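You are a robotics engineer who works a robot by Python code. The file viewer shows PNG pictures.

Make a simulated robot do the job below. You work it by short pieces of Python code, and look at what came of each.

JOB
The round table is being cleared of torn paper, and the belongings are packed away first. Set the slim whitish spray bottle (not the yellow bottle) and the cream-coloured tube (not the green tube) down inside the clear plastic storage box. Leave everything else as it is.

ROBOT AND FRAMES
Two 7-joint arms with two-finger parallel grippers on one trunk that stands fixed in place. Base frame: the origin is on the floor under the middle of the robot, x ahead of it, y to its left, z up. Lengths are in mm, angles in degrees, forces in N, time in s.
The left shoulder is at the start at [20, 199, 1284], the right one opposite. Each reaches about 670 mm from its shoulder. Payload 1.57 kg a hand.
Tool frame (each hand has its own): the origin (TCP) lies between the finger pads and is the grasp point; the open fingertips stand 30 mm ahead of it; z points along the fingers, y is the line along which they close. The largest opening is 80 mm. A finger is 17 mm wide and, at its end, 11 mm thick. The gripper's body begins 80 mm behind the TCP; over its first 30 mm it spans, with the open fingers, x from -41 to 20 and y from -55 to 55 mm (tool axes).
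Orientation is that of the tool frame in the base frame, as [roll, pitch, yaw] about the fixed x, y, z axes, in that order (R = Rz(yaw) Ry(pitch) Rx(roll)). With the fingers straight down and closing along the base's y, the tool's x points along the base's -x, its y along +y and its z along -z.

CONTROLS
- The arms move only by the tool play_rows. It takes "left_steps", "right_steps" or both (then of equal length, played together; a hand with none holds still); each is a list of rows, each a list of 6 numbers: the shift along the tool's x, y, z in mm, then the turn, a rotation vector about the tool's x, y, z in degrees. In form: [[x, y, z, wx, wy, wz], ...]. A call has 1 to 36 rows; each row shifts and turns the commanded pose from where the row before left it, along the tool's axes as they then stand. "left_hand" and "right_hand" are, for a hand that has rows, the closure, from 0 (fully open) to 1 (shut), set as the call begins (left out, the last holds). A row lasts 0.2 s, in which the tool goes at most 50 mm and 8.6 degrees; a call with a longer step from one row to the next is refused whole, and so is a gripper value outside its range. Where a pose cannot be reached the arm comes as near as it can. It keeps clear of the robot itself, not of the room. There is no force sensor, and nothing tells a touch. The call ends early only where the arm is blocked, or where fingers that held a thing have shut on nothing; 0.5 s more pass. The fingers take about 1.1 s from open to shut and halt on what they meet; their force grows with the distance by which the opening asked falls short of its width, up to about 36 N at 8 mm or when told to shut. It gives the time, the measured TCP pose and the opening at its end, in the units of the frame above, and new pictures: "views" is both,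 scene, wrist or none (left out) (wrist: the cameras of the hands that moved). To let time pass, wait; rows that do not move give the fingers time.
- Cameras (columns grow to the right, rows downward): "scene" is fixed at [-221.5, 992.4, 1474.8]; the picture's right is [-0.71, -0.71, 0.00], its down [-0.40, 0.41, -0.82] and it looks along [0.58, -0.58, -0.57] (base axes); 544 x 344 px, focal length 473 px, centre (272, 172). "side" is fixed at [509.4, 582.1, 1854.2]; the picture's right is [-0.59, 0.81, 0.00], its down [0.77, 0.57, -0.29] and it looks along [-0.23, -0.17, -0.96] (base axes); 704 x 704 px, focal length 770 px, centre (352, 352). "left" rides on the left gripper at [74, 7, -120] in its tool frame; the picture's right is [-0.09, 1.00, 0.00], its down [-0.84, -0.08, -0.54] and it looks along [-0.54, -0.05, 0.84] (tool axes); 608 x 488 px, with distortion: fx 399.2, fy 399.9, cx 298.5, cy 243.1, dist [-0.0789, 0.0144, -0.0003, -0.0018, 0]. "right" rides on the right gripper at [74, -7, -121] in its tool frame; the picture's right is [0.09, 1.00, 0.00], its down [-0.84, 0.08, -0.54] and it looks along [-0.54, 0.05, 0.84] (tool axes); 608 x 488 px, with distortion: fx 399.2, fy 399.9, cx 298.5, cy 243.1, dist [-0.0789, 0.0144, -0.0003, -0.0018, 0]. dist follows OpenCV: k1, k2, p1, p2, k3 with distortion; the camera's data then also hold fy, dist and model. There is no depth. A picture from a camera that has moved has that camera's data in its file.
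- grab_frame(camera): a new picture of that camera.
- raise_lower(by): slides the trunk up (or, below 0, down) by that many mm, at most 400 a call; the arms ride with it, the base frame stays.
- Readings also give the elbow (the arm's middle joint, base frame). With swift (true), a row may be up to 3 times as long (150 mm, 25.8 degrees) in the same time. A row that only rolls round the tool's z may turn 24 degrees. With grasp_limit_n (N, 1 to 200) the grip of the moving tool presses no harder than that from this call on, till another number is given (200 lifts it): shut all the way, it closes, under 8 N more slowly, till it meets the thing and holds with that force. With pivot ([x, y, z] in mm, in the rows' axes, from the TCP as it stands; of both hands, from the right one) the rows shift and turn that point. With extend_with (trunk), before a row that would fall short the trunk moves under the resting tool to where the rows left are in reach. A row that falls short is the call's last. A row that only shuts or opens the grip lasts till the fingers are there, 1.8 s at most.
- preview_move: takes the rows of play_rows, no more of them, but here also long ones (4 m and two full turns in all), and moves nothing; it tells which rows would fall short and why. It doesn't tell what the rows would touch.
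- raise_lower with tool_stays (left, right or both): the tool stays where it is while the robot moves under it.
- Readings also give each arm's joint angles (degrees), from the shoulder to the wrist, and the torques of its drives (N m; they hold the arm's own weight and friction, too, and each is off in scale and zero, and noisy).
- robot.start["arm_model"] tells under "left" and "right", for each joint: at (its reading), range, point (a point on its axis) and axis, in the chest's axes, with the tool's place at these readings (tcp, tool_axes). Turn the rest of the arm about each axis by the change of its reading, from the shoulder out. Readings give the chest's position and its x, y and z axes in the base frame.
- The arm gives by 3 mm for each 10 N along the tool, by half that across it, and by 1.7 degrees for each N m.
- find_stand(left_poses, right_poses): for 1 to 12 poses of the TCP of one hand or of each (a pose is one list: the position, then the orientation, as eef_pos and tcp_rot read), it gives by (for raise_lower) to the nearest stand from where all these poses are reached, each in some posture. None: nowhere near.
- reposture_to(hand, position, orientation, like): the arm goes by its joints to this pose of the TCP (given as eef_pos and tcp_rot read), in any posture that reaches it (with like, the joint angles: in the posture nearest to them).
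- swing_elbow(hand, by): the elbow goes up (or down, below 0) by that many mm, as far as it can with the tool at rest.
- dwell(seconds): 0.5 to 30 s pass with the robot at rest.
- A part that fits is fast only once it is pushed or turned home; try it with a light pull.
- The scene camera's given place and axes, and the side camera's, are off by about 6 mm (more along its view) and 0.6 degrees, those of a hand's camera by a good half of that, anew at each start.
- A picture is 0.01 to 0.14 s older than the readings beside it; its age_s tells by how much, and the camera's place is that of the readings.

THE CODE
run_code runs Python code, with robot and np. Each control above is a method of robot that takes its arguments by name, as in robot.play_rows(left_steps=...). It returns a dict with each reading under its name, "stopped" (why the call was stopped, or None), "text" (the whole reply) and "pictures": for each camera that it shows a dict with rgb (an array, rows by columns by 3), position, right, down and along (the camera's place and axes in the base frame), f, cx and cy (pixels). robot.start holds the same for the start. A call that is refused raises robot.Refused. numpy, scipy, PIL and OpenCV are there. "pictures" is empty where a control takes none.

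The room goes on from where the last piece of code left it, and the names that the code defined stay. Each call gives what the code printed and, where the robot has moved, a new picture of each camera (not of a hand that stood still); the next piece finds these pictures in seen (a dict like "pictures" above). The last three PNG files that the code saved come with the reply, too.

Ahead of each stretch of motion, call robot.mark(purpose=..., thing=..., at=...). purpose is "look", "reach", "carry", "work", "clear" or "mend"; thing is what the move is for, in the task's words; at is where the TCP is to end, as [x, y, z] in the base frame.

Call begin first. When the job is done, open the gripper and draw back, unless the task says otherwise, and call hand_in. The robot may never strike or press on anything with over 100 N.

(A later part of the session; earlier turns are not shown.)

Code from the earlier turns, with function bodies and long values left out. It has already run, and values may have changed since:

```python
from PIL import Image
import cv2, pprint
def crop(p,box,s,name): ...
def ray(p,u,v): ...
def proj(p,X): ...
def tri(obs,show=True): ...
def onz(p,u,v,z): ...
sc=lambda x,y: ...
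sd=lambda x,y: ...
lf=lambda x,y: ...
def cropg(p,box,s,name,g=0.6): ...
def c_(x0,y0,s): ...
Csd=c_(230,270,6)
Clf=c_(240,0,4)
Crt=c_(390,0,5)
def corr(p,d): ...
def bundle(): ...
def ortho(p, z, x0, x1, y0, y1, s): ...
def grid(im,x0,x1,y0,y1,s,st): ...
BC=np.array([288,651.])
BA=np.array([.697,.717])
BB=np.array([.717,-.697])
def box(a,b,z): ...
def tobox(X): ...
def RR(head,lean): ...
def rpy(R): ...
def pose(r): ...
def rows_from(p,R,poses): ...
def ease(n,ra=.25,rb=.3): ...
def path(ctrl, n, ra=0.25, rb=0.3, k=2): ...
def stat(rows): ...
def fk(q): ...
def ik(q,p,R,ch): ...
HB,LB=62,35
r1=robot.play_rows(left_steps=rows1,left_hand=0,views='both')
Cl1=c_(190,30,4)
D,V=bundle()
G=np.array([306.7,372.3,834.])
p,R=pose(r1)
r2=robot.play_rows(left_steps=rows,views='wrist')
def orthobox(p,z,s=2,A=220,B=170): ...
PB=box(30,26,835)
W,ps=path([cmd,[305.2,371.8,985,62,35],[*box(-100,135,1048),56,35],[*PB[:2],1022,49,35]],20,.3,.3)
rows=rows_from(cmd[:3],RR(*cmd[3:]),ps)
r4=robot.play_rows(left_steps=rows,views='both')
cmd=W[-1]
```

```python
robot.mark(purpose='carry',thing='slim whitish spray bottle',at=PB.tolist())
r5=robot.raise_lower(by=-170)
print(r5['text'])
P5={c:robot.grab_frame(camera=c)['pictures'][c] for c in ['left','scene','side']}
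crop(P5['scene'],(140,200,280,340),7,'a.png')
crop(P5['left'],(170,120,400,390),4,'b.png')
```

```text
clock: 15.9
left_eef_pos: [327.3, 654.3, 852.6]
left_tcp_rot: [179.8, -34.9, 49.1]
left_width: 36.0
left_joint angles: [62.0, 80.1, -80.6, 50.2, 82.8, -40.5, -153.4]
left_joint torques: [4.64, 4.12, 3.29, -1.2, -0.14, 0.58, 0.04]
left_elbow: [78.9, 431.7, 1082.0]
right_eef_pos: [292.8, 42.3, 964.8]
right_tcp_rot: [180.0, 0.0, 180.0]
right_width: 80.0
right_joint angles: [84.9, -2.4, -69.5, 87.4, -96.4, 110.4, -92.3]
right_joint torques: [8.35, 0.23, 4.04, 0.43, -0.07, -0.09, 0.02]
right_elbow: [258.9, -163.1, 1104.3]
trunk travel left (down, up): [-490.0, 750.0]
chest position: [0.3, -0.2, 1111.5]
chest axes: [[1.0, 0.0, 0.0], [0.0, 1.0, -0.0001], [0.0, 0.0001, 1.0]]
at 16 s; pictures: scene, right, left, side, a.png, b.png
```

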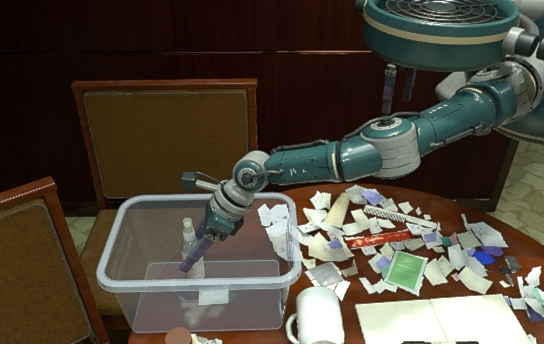

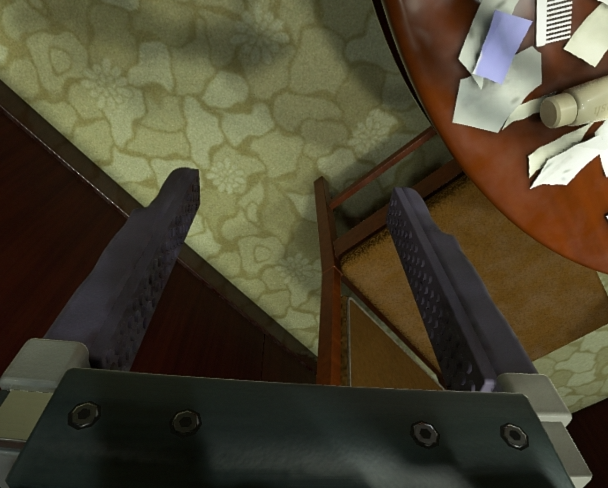

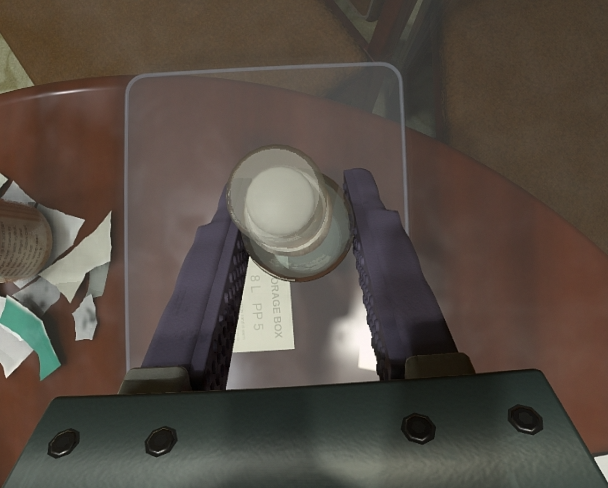

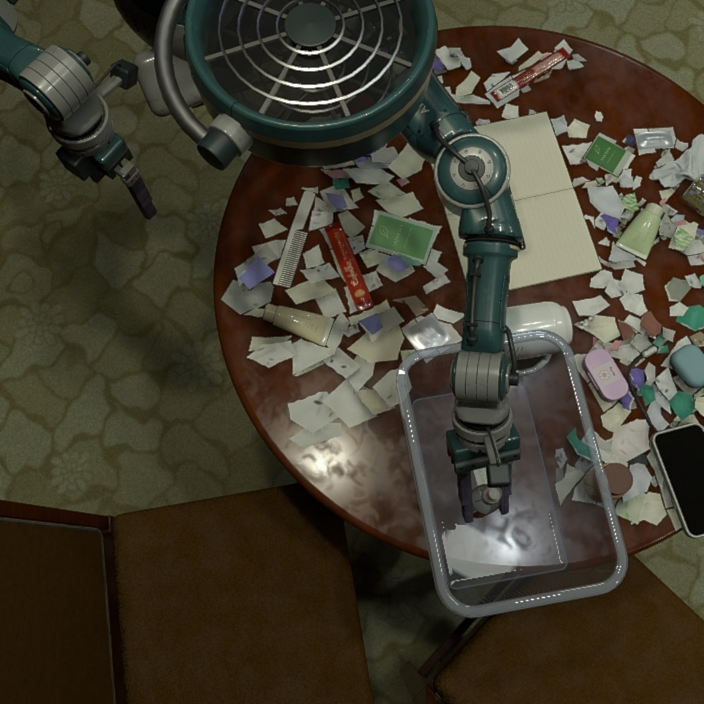

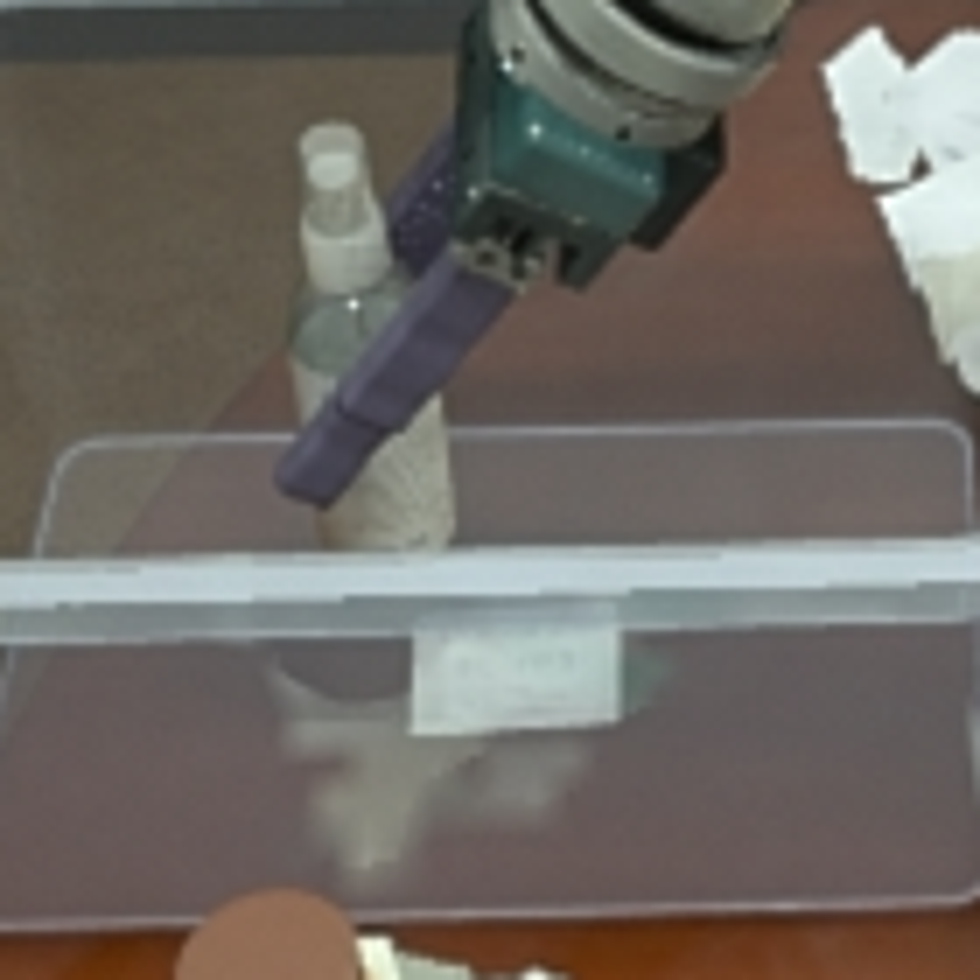

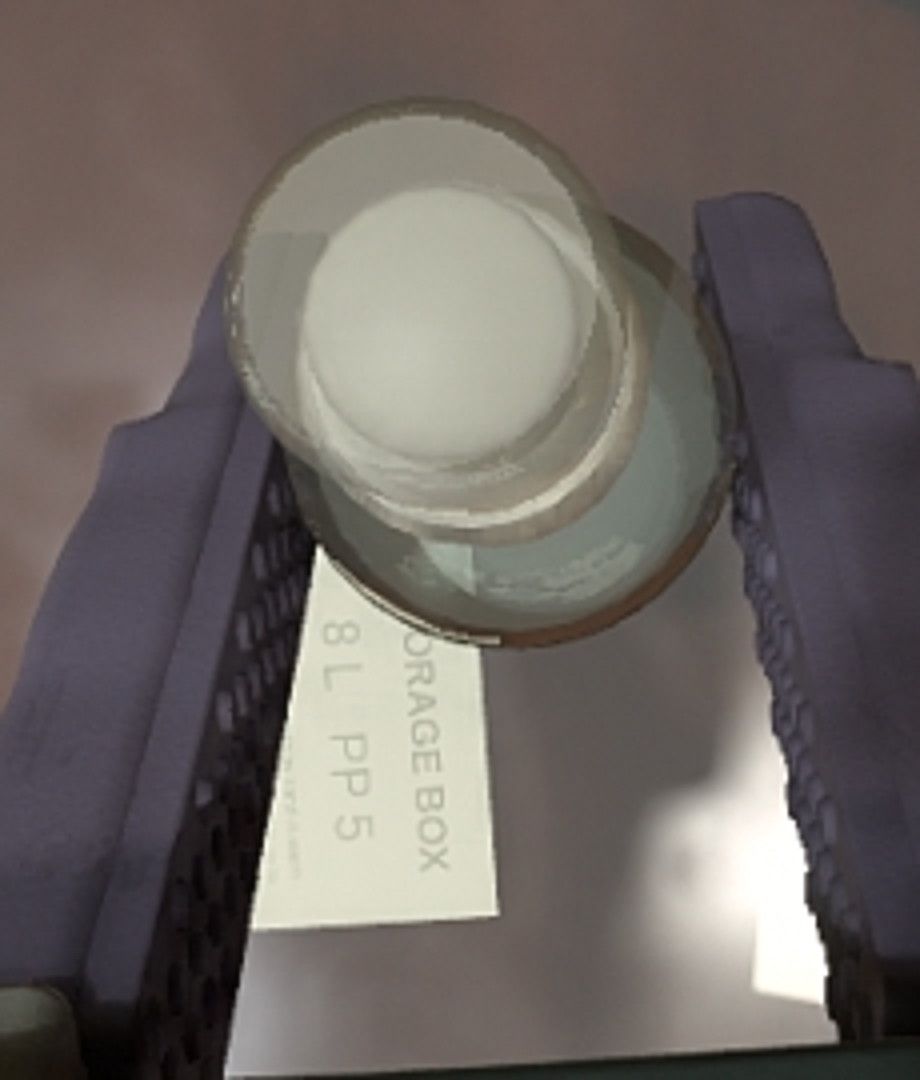

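```python
cmd=np.array([327.4,654.4,852.3,49,35])
W,ps=path([cmd,[327.4,654.4,836.3,49,35]],4,.2,.7)
rows=rows_from(cmd[:3],RR(*cmd[3:]),ps);stat(rows)
robot.mark(purpose='carry',thing='slim whitish spray bottle',at=[327.4,654.4,836.3])
r6=robot.play_rows(left_steps=rows,views='both');cmd=W[-1]
print(r6['text'])
crop(r6['pictures']['left'],(170,120,400,390),4,'b.png')
```

```text
4 rows, max 5.6 0.0
clock: 16.9
left_eef_pos: [327.2, 654.6, 838.6]
left_tcp_rot: [180.0, -35.0, 49.3]
left_width: 36.0
left_joint angles: [59.4, 78.2, -80.9, 47.4, 84.9, -37.7, -154.5]
left_joint torques: [4.8, 3.92, 2.34, -0.7, -0.1, 0.17, 0.05]
left_elbow: [86.4, 429.1, 1078.7]
right_eef_pos: [293.1, 42.6, 964.4]
right_tcp_rot: [180.0, 0.0, 180.0]
right_width: 80.0
right_joint angles: [84.8, -2.3, -69.5, 87.4, -96.5, 110.3, -92.3]
right_joint torques: [8.31, 0.0, 4.14, 0.06, -0.02, -0.07, 0.07]
right_elbow: [258.9, -163.1, 1104.3]
left joints allow a turn about the tool's z of: [10.0, -320.0]
trunk travel left (down, up): [-490.0, 750.0]
chest position: [0.4, 0.1, 1111.6]
chest axes: [[1.0, 0.0, 0.0002], [0.0, 1.0, 0.0002], [-0.0002, -0.0002, 1.0]]
at 17 s; pictures: scene, left, side, b.png
```

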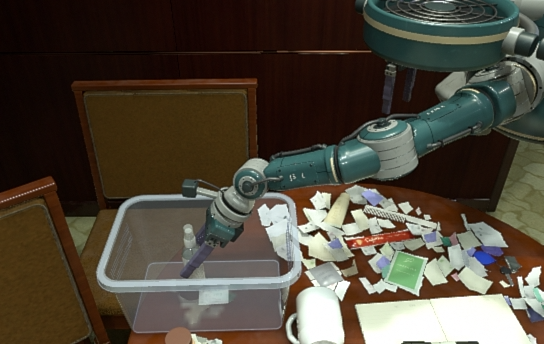

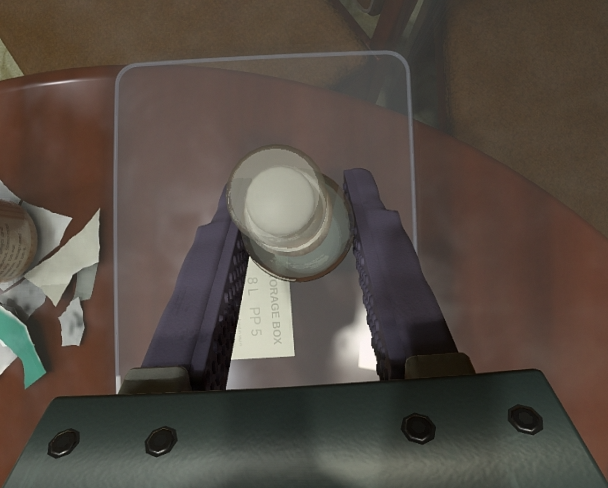

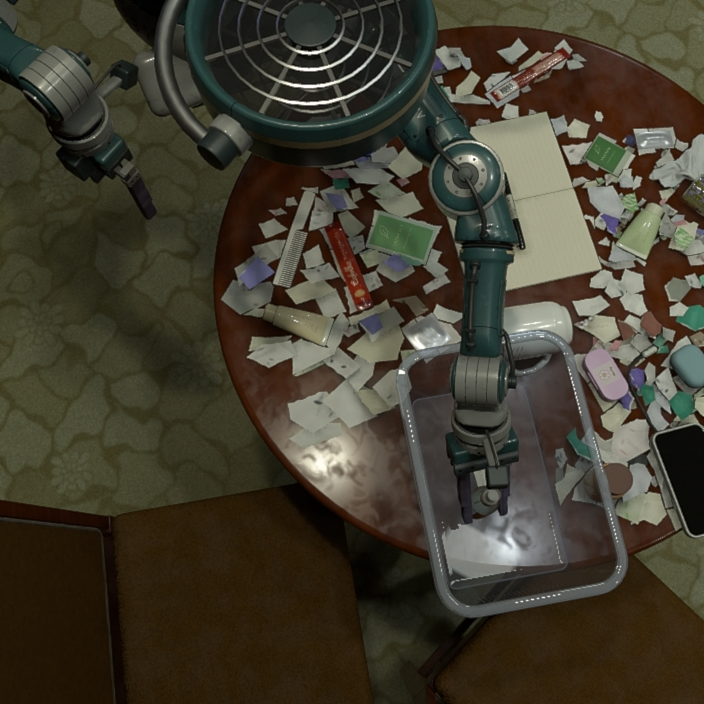

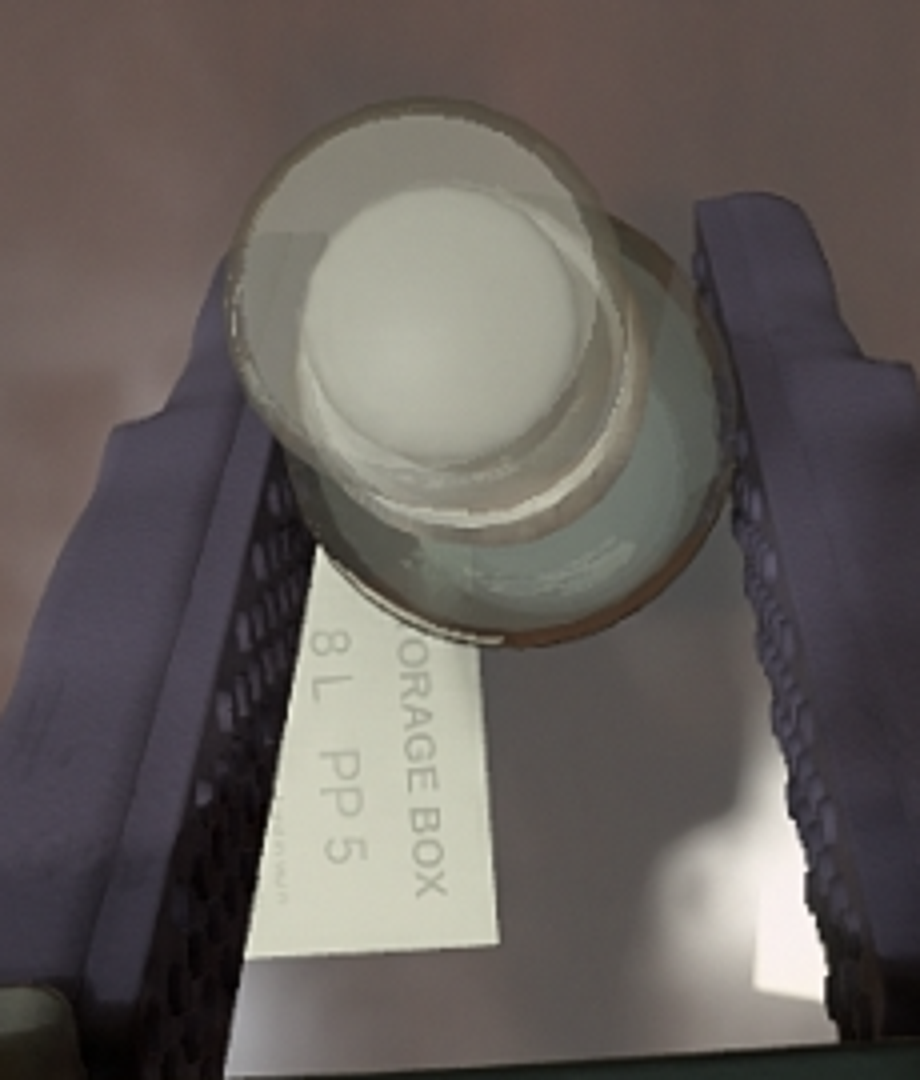

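```python
L1=V['l1']
for n,(u,v,z) in dict(cap1=(718,1160,775),cap2=(638,1258,775),sh1=(652,1085,775),sh2=(556,1206,775),e1=(186,950,765),e2=(334,774,765)).items(): print(n,onz(L1,*Cl1(u,v),z))
print('cap end',tri([(V['side'],*Csd(212,248)),(V['left'],*Clf(140,346)),(V['right'],*Crt(400,368))]))
im=grid(ortho(L1,768,190,340,210,380,6),190,340,210,380,6,20)
Image.fromarray(im).save('a.png')
```

```text
cap1 [286.1 249.3 775. ]
cap2 [264.6 241.9 775. ]
sh1 [283.2 266.9 775. ]
sh2 [257.  257.6 775. ]
e1 [222.2 333.2 765. ]
e2 [263.6 346.5 765. ]
cap end (array([275.5, 245.6, 776.5]), [0.2, 0.3, 0.1])
at 17 s; pictures: a.png
```

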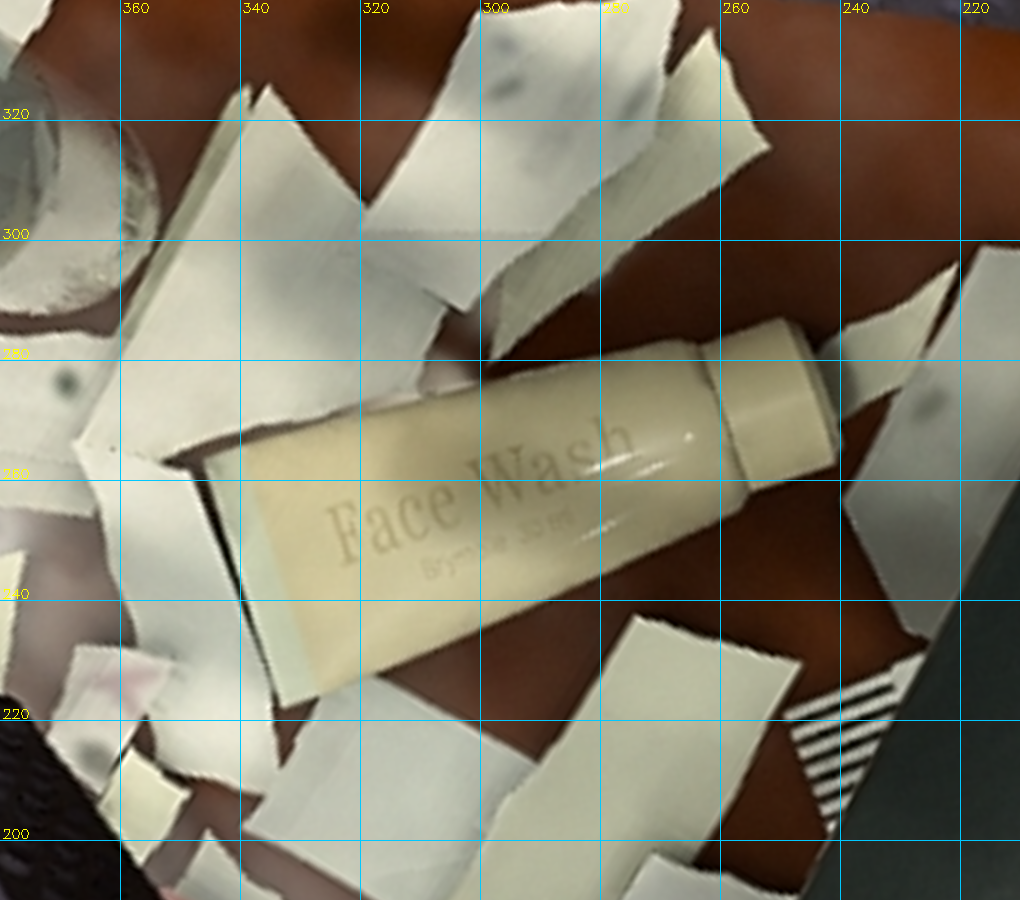

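```python
print('fan',tri([(V['scene'],440,7),(V['side'],311,25)]))
HT,LT=109,20
GT=np.array([268.2,266.3,795.2]);preT=GT-60*RR(HT,LT)[:,2]
ctrl=[cmd,[*box(-22,23,945),49,34],[*box(-110,80,1010),62,29],[285,300,965,95,22],[*preT,HT,LT]]
W,ps=path(ctrl,26,.25,.3)
rowsT=rows_from(cmd[:3],RR(*cmd[3:]),ps);stat(rowsT);WT=W
def hull():
    pts_=[]
    for z in np.linspace(-80,30,12):
        for x in(-9,9):
            for y in(-44,-28,28,44): pts_.append([x,y,z])
    for z in (-80,-95,-110,-140,-170):
        for x in np.linspace(-45,30,6):
            for y in np.linspace(-55,55,7): pts_.append([x,y,z])
    for z in(-108,-145):
        for x in(60,100):
            for y in(-12,26): pts_.append([x,y,z])
    return np.array(pts_,float)
HU=hull()
def boxclear(X):
    d=X[:,:2]-BC;a=np.abs(d@BA);b=np.abs(d@BB);z=X[:,2]
    f=np.clip((z-761)/153,0,1);ha=134+16*f;hb=83+17*f;r=10+20*f
    qa=a-ha+r;qb=b-hb+r;s=np.hypot(np.maximum(qa,0),np.maximum(qb,0))+np.minimum(np.maximum(qa,qb),0)-r
    h=np.where(s<0,-s,np.maximum(s-15,0))
    return np.hypot(h,np.maximum(z-914,0)).min()
def botclear(X):
    h=np.linalg.norm(X[:,:2]-[328,655],axis=1);z=X[:,2]
    return min(np.hypot(np.maximum(h-18.5,0),np.maximum(z-870,0)).min(),np.hypot(np.maximum(h-12,0),np.maximum(z-913,0)).min())
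q=r6['left_joint angles'];ch=np.array(r6['chest position'])
for w,(a,b) in zip(W,ps):
    q,e,Pj=ik(q,a,b,ch);X=HU@b.T+a;print(w.round(),q.round(),round(e,1),Pj[3].round(),Pj[5].round(),round(boxclear(X)),round(botclear(X)))
print(robot.preview_move(left_steps=rowsT+[[0,0,60,0,0,0]])['text'])
```

```text
fan (array([ 128.6,  253.8, 1251.4]), [0.0, 0.0])
26 rows, max 29.1 3.9
[326. 653. 840.  49.  35.] [  60.   79.  -81.   49.   84.  -38. -153.] 0.0 [  83.  429. 1080.] [ 247.  563. 1012.] 11 9
[323. 650. 849.  49.  35.] [  61.   82.  -81.   54.   82.  -40. -151.] 0.0 [  74.  432. 1087.] [ 244.  559. 1021.] 12 9
[318. 645. 864.  49.  35.] [  62.   86.  -80.   60.   78.  -43. -147.] 0.0 [  61.  436. 1096.] [ 239.  554. 1037.] 14 8
[311. 637. 884.  49.  34.] [  64.   90.  -79.   68.   76.  -47. -144.] 0.0 [  45.  438. 1105.] [ 233.  547. 1057.] 17 8
[303. 626. 907.  50.  34.] [  66.   94.  -77.   75.   73.  -52. -141.] 0.0 [  30.  439. 1114.] [ 227.  536. 1081.] 25 19
[295. 612. 930.  51.  34.] [  68.   98.  -74.   82.   72.  -59. -137.] 0.0 [  16.  439. 1121.] [ 221.  522. 1105.] 24 28
[287. 596. 953.  52.  33.] [  70.  100.  -70.   89.   70.  -66. -134.] 0.0 [   5.  439. 1126.] [ 217.  506. 1129.] 21 46
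[281. 576. 972.  55.  32.] [  72.  102.  -67.   95.   70.  -74. -129.] 0.0 [   0.  438. 1129.] [ 216.  485. 1150.] 30 71
[276. 553. 985.  57.  31.] [  73.  101.  -64.  101.   69.  -82. -122.] 0.0 [   0.  438. 1130.] [ 219.  462. 1166.] 41 95
[274. 528. 993.  61.  30.] [  73.  100.  -61.  106.   69.  -89. -114.] 0.0 [   6.  439. 1129.] [ 223.  437. 1175.] 48 119
[273. 502. 996.  64.  29.] [  74.   97.  -59.  110.   69.  -96. -106.] 0.0 [  16.  439. 1127.] [ 230.  411. 1180.] 52 142
[273. 477. 997.  68.  28.] [  75.   94.  -58.  114.   69. -103.  -97.] 0.0 [  29.  439. 1124.] [ 237.  386. 1182.] 52 164
[274. 451. 995.  72.  27.] [  75.   90.  -58.  117.   70. -108.  -88.] 0.0 [  46.  438. 1119.] [ 245.  361. 1182.] 50 187
[276. 426. 991.  76.  26.] [  75.   85.  -57.  119.   71. -113.  -79.] 0.0 [  65.  436. 1115.] [ 253.  337. 1180.] 56 210
[277. 401. 986.  80.  25.] [  82.   81.  -65.  121.   73. -115.  -69.] 10.3 [  83.  431. 1114.] [ 261.  313. 1176.] 65 232
[279. 377. 979.  83.  24.] [  91.   77.  -77.  121.   77. -115.  -58.] 10.3 [ 100.  426. 1120.] [ 269.  290. 1170.] 81 253
[280. 354. 969.  87.  24.] [  96.   73.  -84.  122.   80. -115.  -48.] 3.4 [ 116.  419. 1124.] [ 276.  269. 1161.] 101 273
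[280. 332. 956.  91.  23.] [  94.   68.  -85.  122.   82. -115.  -39.] 0.0 [ 132.  412. 1122.] [ 282.  250. 1149.] 121 291
[280. 311. 940.  95.  22.] [  92.   64.  -86.  122.   82. -114.  -30.] 0.0 [ 147.  404. 1117.] [ 287.  232. 1135.] 143 305
[280. 293. 923.  98.  22.] [  89.   61.  -87.  121.   82. -112.  -23.] 0.0 [ 159.  396. 1111.] [ 291.  217. 1118.] 162 319
[279. 278. 905. 101.  21.] [  86.   58.  -88.  121.   82. -110.  -17.] 0.0 [ 169.  388. 1103.] [ 294.  204. 1101.] 177 331
[278. 267. 888. 104.  21.] [  84.   56.  -90.  120.   80. -108.  -12.] 0.0 [ 176.  382. 1095.] [ 296.  195. 1084.] 184 337
[277. 258. 873. 106.  20.] [  82.   54.  -91.  119.   79. -106.   -9.] 0.0 [ 181.  376. 1088.] [ 297.  187. 1070.] 182 341
[276. 252. 861. 108.  20.] [  80.   52.  -91.  118.   78. -105.   -7.] 0.0 [ 185.  372. 1083.] [ 298.  183. 1058.] 180 343
[275. 248. 854. 109.  20.] [  79.   52.  -92.  117.   78. -104.   -5.] 0.0 [ 186.  370. 1079.] [ 298.  180. 1051.] 179 344
[275. 247. 852. 109.  20.] [  79.   51.  -92.  117.   77. -104.   -5.] 0.0 [ 187.  369. 1078.] [ 298.  179. 1049.] 179 345
left hand would fall short: row 12, 13, 14, 15, 16, 17, 18, 19, 20, 21, 22, 23, 24, 25, 26, 27 (row 12: the arm would meet the robot's body; short by 28.0 mm and 4.0 degrees; another posture of the arm reaches the last pose; with extend_with the robot looks for a place from which the rows are in reach)
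at 17 s; pictures: scene, side
```

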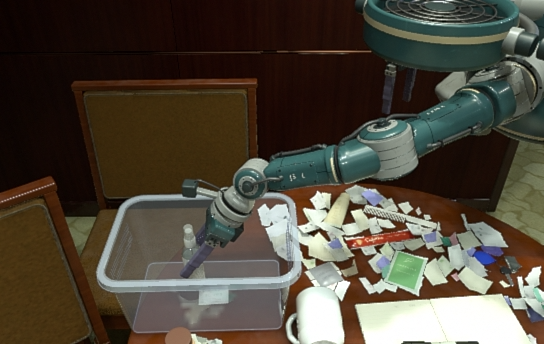

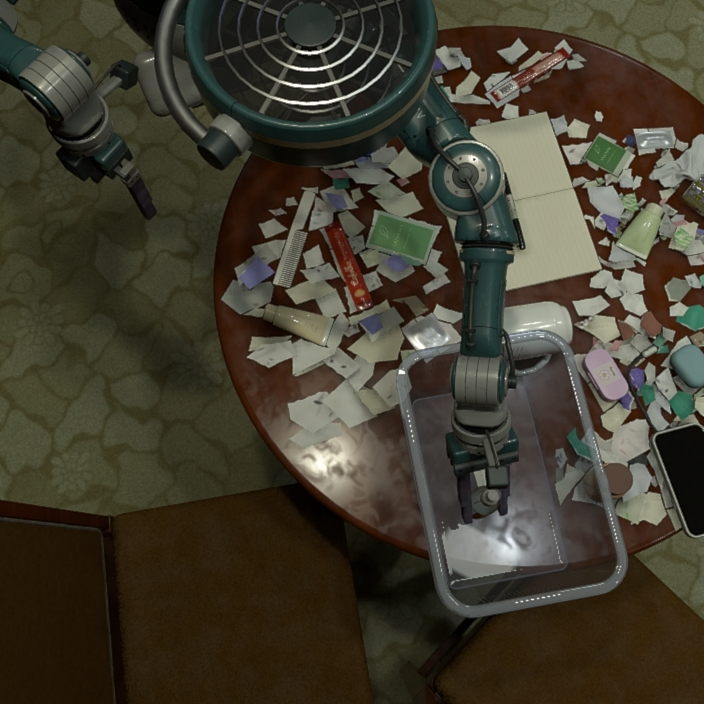

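```python
ctrl=[cmd,[*box(-18,22,945),49,34],[*box(-60,115,1000),54,32],[350,350,925,85,24],[*preT,HT,LT]]
W,ps=path(ctrl,26,.25,.3)
rowsT=rows_from(cmd[:3],RR(*cmd[3:]),ps);stat(rowsT);WT=W;psT=ps
def sim(W,ps,q,ch):
    for w,(a,b) in zip(W,ps):
        q,e,Pj=ik(q,a,b,ch);X=HU@b.T+a;print(w.round(),tobox(w)[:2].round(),q.round(),round(e,1),Pj[3].round(),'fan',round(np.linalg.norm(Pj[5][:2]-[129,254])),round(Pj[5][2]),'clr',round(boxclear(X)),round(botclear(X)))
    return q
q=sim(W,ps,r6['left_joint angles'],ch)
print(robot.preview_move(left_steps=rowsT+[[0,0,60,0,0,0]])['text'])
PT=box(-36,-20,799)
c2=[[*GT,HT,LT],[275,262,880,HT-2,LT],[345,410,1005,78,LT+3],[*box(-36,-20,1015),56,LT],[*box(-36,-20,830),55,LT]]
W2,ps2=path(c2,30,.2,.3)
sim(W2,ps2,q,ch)
print(robot.preview_move(left_steps=rows_from(cmd[:3],RR(*cmd[3:]),psT[1::2]+[(GT,RR(HT,LT))]+ps2[1::2]+[(PT,RR(55,LT))]))['text'])
```

```text
26 rows, max 29.2 4.2
[326. 653. 840.  49.  35.] [28. 26.] [  60.   79.  -81.   49.   84.  -38. -154.] 0.0 [  83.  429. 1080.] fan 331 1012 clr 11 9
[323. 651. 849.  49.  35.] [24. 26.] [  61.   82.  -81.   54.   82.  -40. -151.] 0.0 [  74.  432. 1086.] fan 327 1021 clr 12 9
[319. 645. 864.  49.  35.] [17. 26.] [  63.   85.  -80.   60.   79.  -43. -148.] 0.0 [  62.  435. 1095.] fan 321 1037 clr 14 9
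[313. 638. 884.  49.  35.] [ 8. 27.] [  65.   89.  -79.   67.   76.  -47. -145.] 0.0 [  48.  438. 1104.] fan 313 1057 clr 17 9
[308. 628. 908.  49.  34.] [-3. 30.] [  67.   93.  -76.   73.   73.  -53. -142.] 0.0 [  34.  439. 1113.] fan 302 1081 clr 22 15
[304. 614. 933.  50.  34.] [-15.  37.] [  69.   96.  -73.   80.   71.  -59. -140.] 0.0 [  23.  440. 1119.] fan 288 1107 clr 18 18
[304. 596. 956.  50.  33.] [-28.  50.] [  71.   97.  -70.   86.   70.  -67. -136.] 0.0 [  19.  439. 1122.] fan 273 1131 clr 14 34
[310. 574. 973.  52.  33.] [-40.  70.] [  73.   96.  -66.   90.   67.  -74. -132.] 0.0 [  23.  439. 1122.] fan 256 1149 clr 29 56
[319. 549. 982.  54.  32.] [-52.  93.] [  74.   93.  -64.   94.   65.  -81. -125.] 0.0 [  34.  439. 1120.] fan 239 1160 clr 38 74
[325. 523. 984.  57.  31.] [-66. 116.] [  75.   90.  -63.   98.   63.  -88. -117.] 0.0 [  48.  438. 1117.] fan 224 1163 clr 42 95
[331. 498. 981.  60.  31.] [-80. 137.] [  76.   86.  -63.  101.   62.  -93. -109.] 0.0 [  62.  436. 1113.] fan 212 1162 clr 37 116
[335. 474. 975.  64.  30.] [-95. 157.] [  76.   82.  -63.  103.   61.  -98. -101.] 0.0 [  78.  433. 1109.] fan 204 1158 clr 31 137
[338. 450. 967.  68.  29.] [-109.  176.] [  75.   78.  -64.  104.   61. -102.  -93.] 0.0 [  94.  428. 1104.] fan 200 1152 clr 28 160
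[340. 428. 958.  71.  28.] [-124.  193.] [  75.   74.  -64.  105.   61. -106.  -85.] 0.0 [ 110.  422. 1099.] fan 198 1144 clr 36 183
[340. 406. 947.  76.  27.] [-139.  208.] [  74.   70.  -65.  106.   61. -109.  -77.] 0.0 [ 123.  416. 1094.] fan 197 1135 clr 49 207
[338. 384. 937.  80.  26.] [-156.  222.] [  73.   67.  -65.  107.   62. -111.  -69.] 0.0 [ 135.  409. 1088.] fan 197 1126 clr 67 230
[334. 363. 925.  84.  25.] [-175.  233.] [  71.   64.  -66.  108.   63. -113.  -60.] 0.0 [ 145.  403. 1081.] fan 196 1116 clr 89 252
[327. 343. 914.  88.  24.] [-194.  243.] [  70.   61.  -66.  109.   64. -115.  -52.] 0.0 [ 153.  396. 1074.] fan 195 1106 clr 112 274
[320. 323. 902.  92.  23.] [-213.  251.] [  70.   59.  -68.  111.   66. -115.  -43.] 0.3 [ 160.  391. 1070.] fan 194 1095 clr 134 293
[311. 305. 891.  96.  22.] [-232.  258.] [  69.   57.  -70.  112.   68. -115.  -35.] 0.1 [ 166.  385. 1065.] fan 192 1085 clr 156 307
[302. 288. 880. 100.  22.] [-251.  263.] [  68.   55.  -71.  113.   69. -115.  -27.] 0.0 [ 170.  380. 1059.] fan 190 1075 clr 170 316
[293. 274. 870. 103.  21.] [-267.  267.] [  66.   53.  -71.  115.   69. -115.  -20.] 0.0 [ 173.  375. 1053.] fan 189 1066 clr 173 325
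[286. 262. 862. 105.  21.] [-280.  269.] [  64.   52.  -71.  116.   70. -115.  -15.] 0.0 [ 176.  371. 1047.] fan 187 1059 clr 175 333
[280. 254. 856. 107.  20.] [-290.  271.] [  63.   51.  -71.  116.   70. -115.  -11.] 0.0 [ 177.  368. 1042.] fan 186 1053 clr 177 339
[276. 249. 853. 109.  20.] [-297.  272.] [  62.   50.  -72.  117.   70. -115.   -9.] 0.0 [ 178.  366. 1039.] fan 185 1050 clr 179 344
[275. 247. 852. 109.  20.] [-299.  272.] [  62.   50.  -72.  117.   70. -115.   -8.] 0.0 [ 178.  366. 1038.] fan 185 1049 clr 179 345
every row is in reach
[269. 266. 799. 109.  20.] [-290.  254.] [  55.   53.  -76.  114.   62. -105.  -12.] 0.0 [ 159.  375. 1024.] fan 172 996 clr 145 319
[270. 266. 809. 109.  20.] [-289.  255.] [  57.   53.  -75.  115.   63. -107.  -12.] 0.0 [ 161.  376. 1028.] fan 173 1007 clr 147 320
[272. 267. 826. 108.  20.] [-286.  256.] [  59.   54.  -74.  116.   65. -109.  -13.] 0.0 [ 162.  378. 1034.] fan 174 1023 clr 151 321
[275. 271. 846. 107.  20.] [-281.  256.] [  61.   55.  -72.  118.   68. -112.  -15.] 0.0 [ 163.  380. 1043.] fan 175 1043 clr 156 320
[280. 279. 869. 105.  20.] [-272.  254.] [  65.   56.  -70.  118.   71. -114.  -18.] 0.0 [ 163.  384. 1053.] fan 176 1065 clr 163 319
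[287. 290. 890. 102.  21.] [-260.  251.] [  70.   58.  -71.  118.   73. -115.  -23.] 0.2 [ 161.  389. 1068.] fan 177 1087 clr 169 315
[294. 304. 910.  99.  21.] [-244.  246.] [  75.   60.  -73.  116.   75. -115.  -29.] 0.3 [ 158.  394. 1083.] fan 179 1106 clr 156 307
[302. 319. 927.  96.  21.] [-228.  241.] [  80.   62.  -75.  115.   76. -115.  -36.] 0.3 [ 153.  399. 1095.] fan 181 1123 clr 138 296
[310. 336. 943.  92.  22.] [-210.  235.] [  83.   64.  -76.  112.   76. -115.  -44.] 0.3 [ 148.  403. 1103.] fan 184 1138 clr 118 284
[317. 354. 957.  89.  22.] [-192.  228.] [  86.   66.  -75.  110.   74. -115.  -53.] 0.0 [ 141.  407. 1109.] fan 188 1152 clr 100 271
[322. 374. 969.  86.  22.] [-175.  217.] [  87.   68.  -75.  107.   73. -115.  -61.] 0.0 [ 133.  412. 1114.] fan 192 1164 clr 83 251
[324. 395. 980.  82.  22.] [-158.  204.] [  89.   71.  -74.  105.   72. -114.  -70.] 0.0 [ 124.  416. 1117.] fan 195 1175 clr 69 230
[324. 418. 990.  79.  22.] [-142.  188.] [  90.   73.  -73.  102.   71. -112.  -79.] 0.0 [ 113.  421. 1120.] fan 200 1184 clr 60 208
[322. 442. 997.  76.  22.] [-127.  170.] [  91.   76.  -73.  100.   70. -111.  -88.] 0.0 [ 101.  426. 1121.] fan 206 1192 clr 56 187
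[ 317.  465. 1003.   73.   22.] [-113.  150.] [  92.   79.  -72.   97.   70. -109.  -96.] 0.0 [  89.  430. 1122.] fan 214 1198 clr 58 167
[ 310.  490. 1007.   71.   22.] [-100.  128.] [  93.   82.  -72.   94.   69. -106. -105.] 0.0 [  77.  433. 1123.] fan 224 1202 clr 62 148
[ 301.  514. 1009.   68.   22.] [-89. 105.] [  93.   85.  -72.   90.   69. -104. -113.] 0.0 [  66.  435. 1123.] fan 236 1205 clr 66 131
[ 291.  538. 1010.   66.   21.] [-79.  81.] [  94.   87.  -71.   86.   69. -102. -122.] 0.0 [  56.  437. 1122.] fan 251 1206 clr 65 117
[ 281.  561. 1006.   63.   21.] [-69.  58.] [  94.   89.  -72.   81.   69.  -99. -130.] 0.0 [  48.  438. 1122.] fan 268 1202 clr 61 103
[272. 584. 996.  61.  21.] [-60.  36.] [  93.   91.  -72.   77.   70.  -95. -137.] 0.0 [  41.  439. 1120.] fan 285 1192 clr 55 83
[264. 602. 979.  59.  20.] [-52.  17.] [  91.   92.  -74.   72.   72.  -89. -143.] 0.0 [  36.  439. 1119.] fan 301 1175 clr 53 62
[258. 617. 957.  58.  20.] [-46.   2.] [  88.   93.  -78.   68.   75.  -83. -147.] 0.0 [  33.  439. 1117.] fan 314 1154 clr 56 43
[254. 626. 933.  57.  20.] [-41.  -7.] [  86.   93.  -81.   66.   79.  -76. -150.] 0.0 [  32.  439. 1115.] fan 323 1130 clr 45 34
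[251. 632. 909.  56.  20.] [-39. -13.] [  83.   93.  -85.   63.   82.  -70. -152.] 0.0 [  33.  439. 1112.] fan 329 1106 clr 37 28
[250. 636. 886.  56.  20.] [-37. -17.] [  80.   92.  -89.   61.   86.  -65. -154.] 0.0 [  36.  439. 1109.] fan 332 1084 clr 31 24
[249. 638. 867.  55.  20.] [-36. -19.] [  78.   91.  -92.   59.   89.  -60. -155.] 0.0 [  41.  439. 1106.] fan 334 1064 clr 27 23
[249. 639. 851.  55.  20.] [-36. -20.] [  76.   90.  -94.   57.   92.  -56. -155.] 0.0 [  45.  438. 1103.] fan 335 1049 clr 24 23
[249. 639. 840.  55.  20.] [-36. -20.] [  74.   89.  -96.   56.   94.  -53. -156.] 0.0 [  49.  438. 1101.] fan 335 1037 clr 23 23
[249. 639. 832.  55.  20.] [-36. -20.] [  73.   88.  -97.   55.   96.  -52. -157.] 0.0 [  52.  437. 1099.] fan 336 1030 clr 22 23
[249. 639. 830.  55.  20.] [-36. -20.] [  72.   88.  -97.   55.   96.  -51. -157.] 0.0 [  53.  437. 1098.] fan 336 1027 clr 21 23
left hand would fall short: row 20, 21, 22, 23, 24 (row 20: the arm would meet the robot's body; short by 24.0 mm and 3.0 degrees; another posture of the arm reaches the last pose; with extend_with the robot looks for a place from which the rows are in reach)
at 17 s; pictures: scene, side
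```

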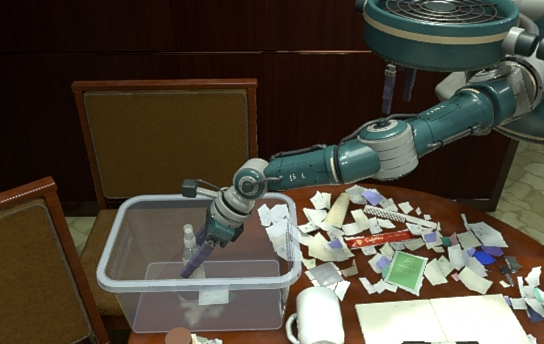

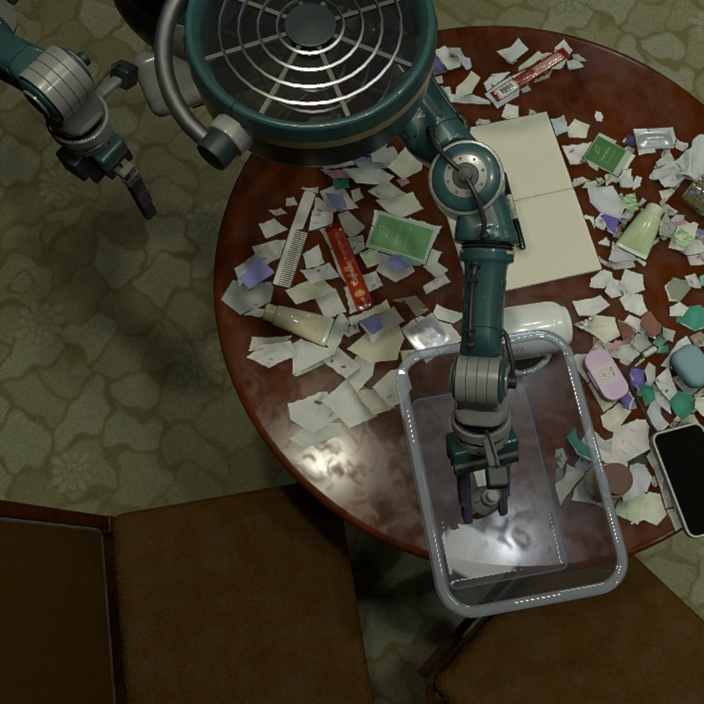

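```python
ctrl=[cmd,[*box(-28,18,960),49,34],[*box(-60,115,1000),54,32],[350,350,925,85,24],[*preT,HT,LT]]
W,ps=path(ctrl,26,.25,.3)
rowsT=rows_from(cmd[:3],RR(*cmd[3:]),ps);stat(rowsT);WT=W;psT=ps
q=sim(W[:14],ps[:14],r6['left_joint angles'],ch)
print(robot.preview_move(left_steps=rowsT+[[0,0,60,0,0,0]])['text'])
c2=[[*GT,HT,LT],[275,262,870,HT-2,LT],[372,440,985,72,31],[*box(-40,-15,1005),56,26],[*box(-36,-20,830),55,LT]]
W2,ps2=path(c2,30,.2,.3)
sim(W2,ps2,[55,53,-76,114,62,-105,-12],ch)
print(robot.preview_move(left_steps=rows_from(cmd[:3],RR(*cmd[3:]),psT[1::2]+[(GT,RR(HT,LT))]+ps2[1::2]+[(PT,RR(55,LT))]))['text'])
```

```text
26 rows, max 29.7 4.3
[326. 653. 840.  49.  35.] [28. 26.] [  60.   79.  -81.   49.   84.  -38. -154.] 0.0 [  83.  429. 1080.] fan 330 1012 clr 11 9
[323. 651. 849.  49.  35.] [24. 25.] [  61.   82.  -81.   54.   82.  -40. -151.] 0.0 [  74.  432. 1087.] fan 327 1021 clr 13 8
[317. 646. 865.  49.  35.] [17. 25.] [  62.   86.  -80.   60.   79.  -43. -148.] 0.0 [  61.  436. 1096.] fan 321 1037 clr 15 8
[311. 638. 885.  49.  35.] [ 7. 25.] [  64.   90.  -79.   67.   76.  -47. -145.] 0.0 [  46.  438. 1105.] fan 312 1058 clr 19 7
[304. 629. 908.  49.  34.] [-5. 27.] [  67.   94.  -76.   74.   74.  -52. -142.] 0.0 [  31.  439. 1114.] fan 301 1082 clr 26 17
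[299. 616. 934.  50.  34.] [-17.  32.] [  69.   97.  -73.   80.   72.  -59. -140.] 0.0 [  19.  440. 1121.] fan 288 1108 clr 24 23
[297. 600. 959.  50.  34.] [-30.  42.] [  71.   99.  -69.   86.   71.  -66. -137.] 0.0 [  12.  439. 1124.] fan 273 1133 clr 21 39
[303. 578. 978.  51.  33.] [-42.  61.] [  73.   98.  -65.   91.   69.  -74. -133.] 0.0 [  16.  439. 1124.] fan 256 1153 clr 33 60
[314. 553. 986.  53.  32.] [-52.  87.] [  74.   94.  -63.   94.   66.  -81. -127.] 0.0 [  29.  439. 1121.] fan 240 1163 clr 42 76
[323. 527. 987.  56.  32.] [-65. 111.] [  74.   91.  -62.   98.   64.  -87. -119.] 0.0 [  44.  438. 1118.] fan 225 1165 clr 46 93
[329. 502. 983.  59.  31.] [-78. 133.] [  75.   87.  -62.  101.   62.  -93. -111.] 0.0 [  59.  436. 1114.] fan 213 1164 clr 39 113
[334. 477. 977.  63.  30.] [-93. 154.] [  75.   83.  -62.  103.   61.  -98. -102.] 0.0 [  76.  433. 1109.] fan 205 1159 clr 32 134
[337. 454. 968.  67.  29.] [-107.  173.] [  74.   78.  -62.  104.   61. -102.  -94.] 0.0 [  92.  429. 1104.] fan 200 1153 clr 28 157
[340. 431. 959.  71.  28.] [-122.  191.] [  74.   74.  -63.  105.   61. -106.  -86.] 0.0 [ 108.  423. 1099.] fan 198 1145 clr 35 180
every row is in reach
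[269. 266. 799. 109.  20.] [-290.  254.] [  55.   53.  -76.  114.   62. -105.  -12.] 0.0 [ 160.  375. 1024.] fan 172 996 clr 145 319
[270. 266. 809. 108.  20.] [-288.  255.] [  57.   53.  -75.  115.   63. -107.  -12.] 0.0 [ 161.  376. 1028.] fan 173 1006 clr 147 320
[273. 268. 825. 108.  20.] [-285.  256.] [  59.   54.  -74.  116.   65. -109.  -13.] 0.0 [ 162.  377. 1034.] fan 174 1022 clr 150 320
[278. 274. 844. 106.  21.] [-278.  255.] [  61.   55.  -73.  117.   67. -111.  -16.] 0.0 [ 163.  380. 1043.] fan 176 1040 clr 154 318
[284. 284. 863. 103.  21.] [-266.  253.] [  64.   56.  -72.  117.   69. -114.  -20.] 0.0 [ 163.  383. 1052.] fan 179 1059 clr 159 314
[293. 297. 882. 101.  22.] [-250.  250.] [  68.   57.  -71.  116.   70. -115.  -26.] 0.0 [ 162.  387. 1062.] fan 182 1076 clr 164 310
[302. 312. 898.  97.  23.] [-233.  246.] [  72.   59.  -73.  114.   70. -115.  -33.] 0.2 [ 160.  392. 1074.] fan 185 1091 clr 147 299
[311. 328. 912.  94.  24.] [-215.  241.] [  75.   61.  -74.  112.   69. -115.  -40.] 0.1 [ 157.  395. 1083.] fan 188 1103 clr 128 286
[321. 346. 924.  91.  25.] [-196.  236.] [  77.   62.  -73.  110.   68. -115.  -48.] 0.0 [ 153.  399. 1089.] fan 192 1114 clr 108 272
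[330. 363. 935.  87.  26.] [-177.  230.] [  79.   64.  -74.  108.   66. -114.  -56.] 0.0 [ 148.  402. 1095.] fan 197 1124 clr 88 255
[337. 382. 946.  84.  27.] [-158.  222.] [  81.   66.  -73.  106.   64. -113.  -63.] 0.0 [ 142.  406. 1100.] fan 200 1133 clr 71 236
[342. 403. 957.  80.  28.] [-140.  212.] [  82.   68.  -73.  104.   63. -111.  -71.] 0.0 [ 134.  411. 1104.] fan 203 1142 clr 56 214
[345. 424. 966.  77.  29.] [-123.  199.] [  84.   71.  -73.  102.   62. -108.  -79.] 0.0 [ 123.  416. 1108.] fan 206 1151 clr 46 191
[344. 447. 975.  74.  29.] [-108.  183.] [  85.   74.  -72.  101.   61. -106.  -87.] 0.0 [ 111.  422. 1111.] fan 209 1158 clr 40 169
[340. 470. 982.  71.  29.] [-94. 164.] [  85.   77.  -72.   99.   61. -103.  -95.] 0.0 [  97.  427. 1113.] fan 213 1165 clr 38 147
[333. 493. 988.  68.  29.] [-82. 142.] [  86.   81.  -71.   97.   62. -100. -102.] 0.0 [  82.  432. 1116.] fan 219 1171 clr 43 128
[323. 516. 992.  66.  29.] [-73. 119.] [  86.   85.  -71.   95.   63.  -97. -110.] 0.0 [  67.  435. 1117.] fan 227 1176 clr 49 111
[310. 538. 995.  64.  28.] [-66.  94.] [  86.   88.  -70.   92.   64.  -94. -117.] 0.0 [  52.  438. 1118.] fan 237 1180 clr 51 99
[296. 560. 994.  62.  28.] [-60.  69.] [  86.   92.  -70.   89.   66.  -91. -124.] 0.0 [  39.  439. 1119.] fan 251 1180 clr 50 89
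[282. 581. 987.  60.  27.] [-54.  45.] [  86.   94.  -71.   85.   68.  -87. -131.] 0.0 [  28.  439. 1120.] fan 267 1174 clr 45 77
[271. 600. 973.  59.  26.] [-49.  24.] [  85.   96.  -73.   81.   71.  -82. -137.] 0.0 [  21.  440. 1119.] fan 283 1162 clr 44 58
[262. 614. 952.  57.  25.] [-44.   8.] [  83.   97.  -76.   77.   74.  -77. -142.] 0.0 [  18.  440. 1118.] fan 298 1143 clr 51 41
[256. 624. 930.  57.  24.] [-42.  -4.] [  81.   97.  -80.   73.   77.  -71. -145.] 0.0 [  19.  440. 1117.] fan 310 1122 clr 48 33
[253. 630. 906.  56.  23.] [-39. -11.] [  79.   96.  -84.   69.   81.  -66. -148.] 0.0 [  23.  440. 1114.] fan 319 1100 clr 39 27
[251. 634. 885.  56.  22.] [-38. -15.] [  77.   94.  -87.   65.   84.  -62. -150.] 0.0 [  29.  440. 1111.] fan 325 1080 clr 32 24
[249. 637. 866.  55.  21.] [-37. -18.] [  75.   93.  -90.   62.   88.  -58. -152.] 0.0 [  35.  439. 1108.] fan 329 1062 clr 28 23
[249. 638. 851.  55.  21.] [-37. -19.] [  73.   91.  -92.   59.   91.  -55. -154.] 0.0 [  42.  439. 1104.] fan 332 1047 clr 25 23
[249. 639. 839.  55.  20.] [-36. -20.] [  72.   89.  -94.   57.   94.  -53. -155.] 0.0 [  48.  438. 1101.] fan 334 1036 clr 23 23
[249. 639. 832.  55.  20.] [-36. -20.] [  71.   88.  -95.   55.   95.  -51. -156.] 0.0 [  51.  437. 1099.] fan 335 1030 clr 22 23
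[249. 639. 830.  55.  20.] [-36. -20.] [  70.   88.  -95.   55.   96.  -51. -157.] 0.0 [  53.  437. 1098.] fan 336 1027 clr 21 23
every row is in reach
at 17 s; pictures: scene, side
```

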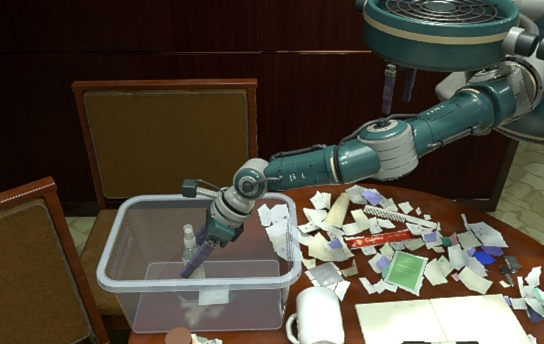

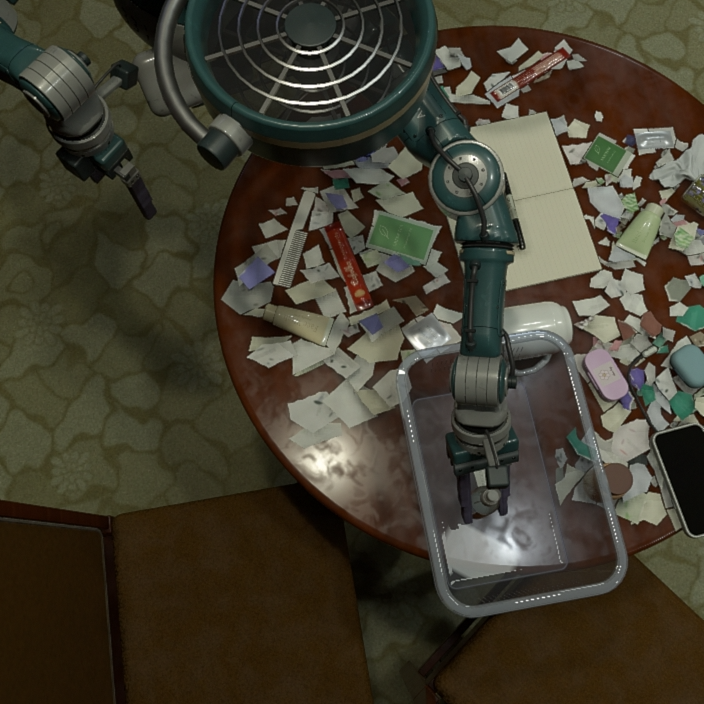

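```python
robot.mark(purpose='clear',thing='slim whitish spray bottle',at=cmd[:3].tolist())
r7=robot.play_rows(left_steps=[[0]*6],left_hand=0.27,views='both')
print(r7['stopped'],r7['left_eef_pos'],r7['left_width'])
```

```text
None [326.8, 655.0, 835.7] 58.0
at 18 s; pictures: scene, left, side
```

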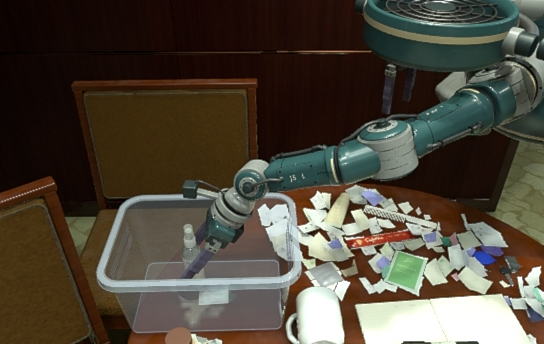

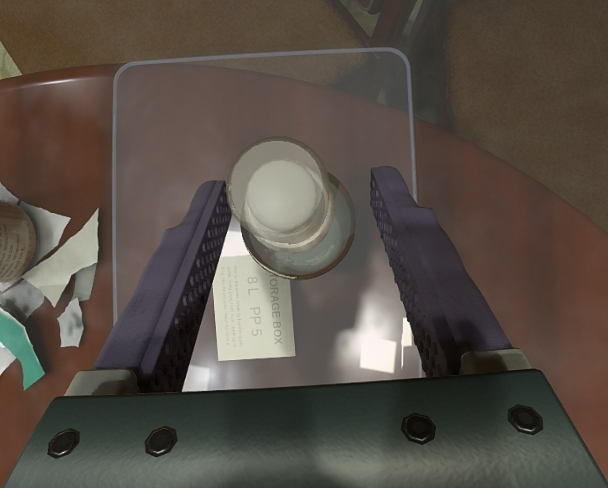

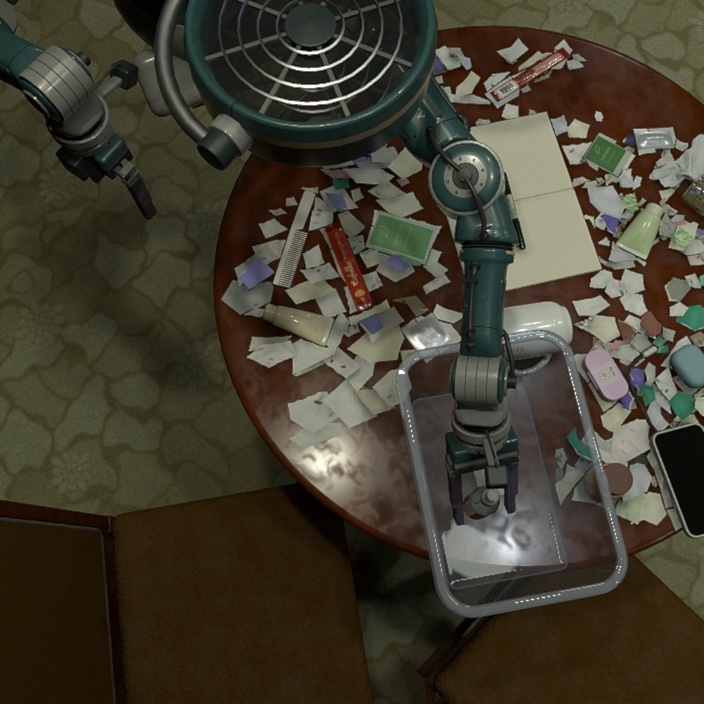

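```python
robot.mark(purpose='reach',thing='cream-coloured tube',at=GT.tolist())
r8=robot.play_rows(left_steps=rowsT,views='both');cmd=WT[-1]
print(r8['text'],cmd)
crop(r8['pictures']['left'],(170,60,430,340),4,'b.png')
```

```text
clock: 23.5
left_eef_pos: [274.7, 245.8, 850.9]
left_tcp_rot: [179.9, -20.0, 108.8]
left_width: 58.0
left_joint angles: [78.3, 51.0, -91.9, 117.0, 76.9, -103.6, -4.5]
left_joint torques: [6.73, 0.71, 3.84, 0.5, -0.05, -0.23, -0.04]
left_elbow: [187.7, 369.3, 1079.0]
right_eef_pos: [292.9, 41.5, 964.0]
right_tcp_rot: [180.0, 0.0, 180.0]
right_width: 80.0
right_joint angles: [84.7, -2.3, -69.6, 87.5, -96.6, 110.2, -92.3]
right_joint torques: [8.49, -0.34, 4.27, 0.33, -0.01, -0.08, 0.09]
right_elbow: [258.9, -163.1, 1104.3]
left joints allow a turn about the tool's z of: [170.0, -180.0]
trunk travel left (down, up): [-490.0, 750.0]
chest position: [0.9, 0.4, 1115.2]
chest axes: [[1.0, 0.0, 0.0], [0.0, 1.0, 0.0], [0.0, 0.0, 1.0]] [274.88105201 246.89681608 851.58155725 109.          20.        ]
at 24 s; pictures: scene, left, side, b.png
```

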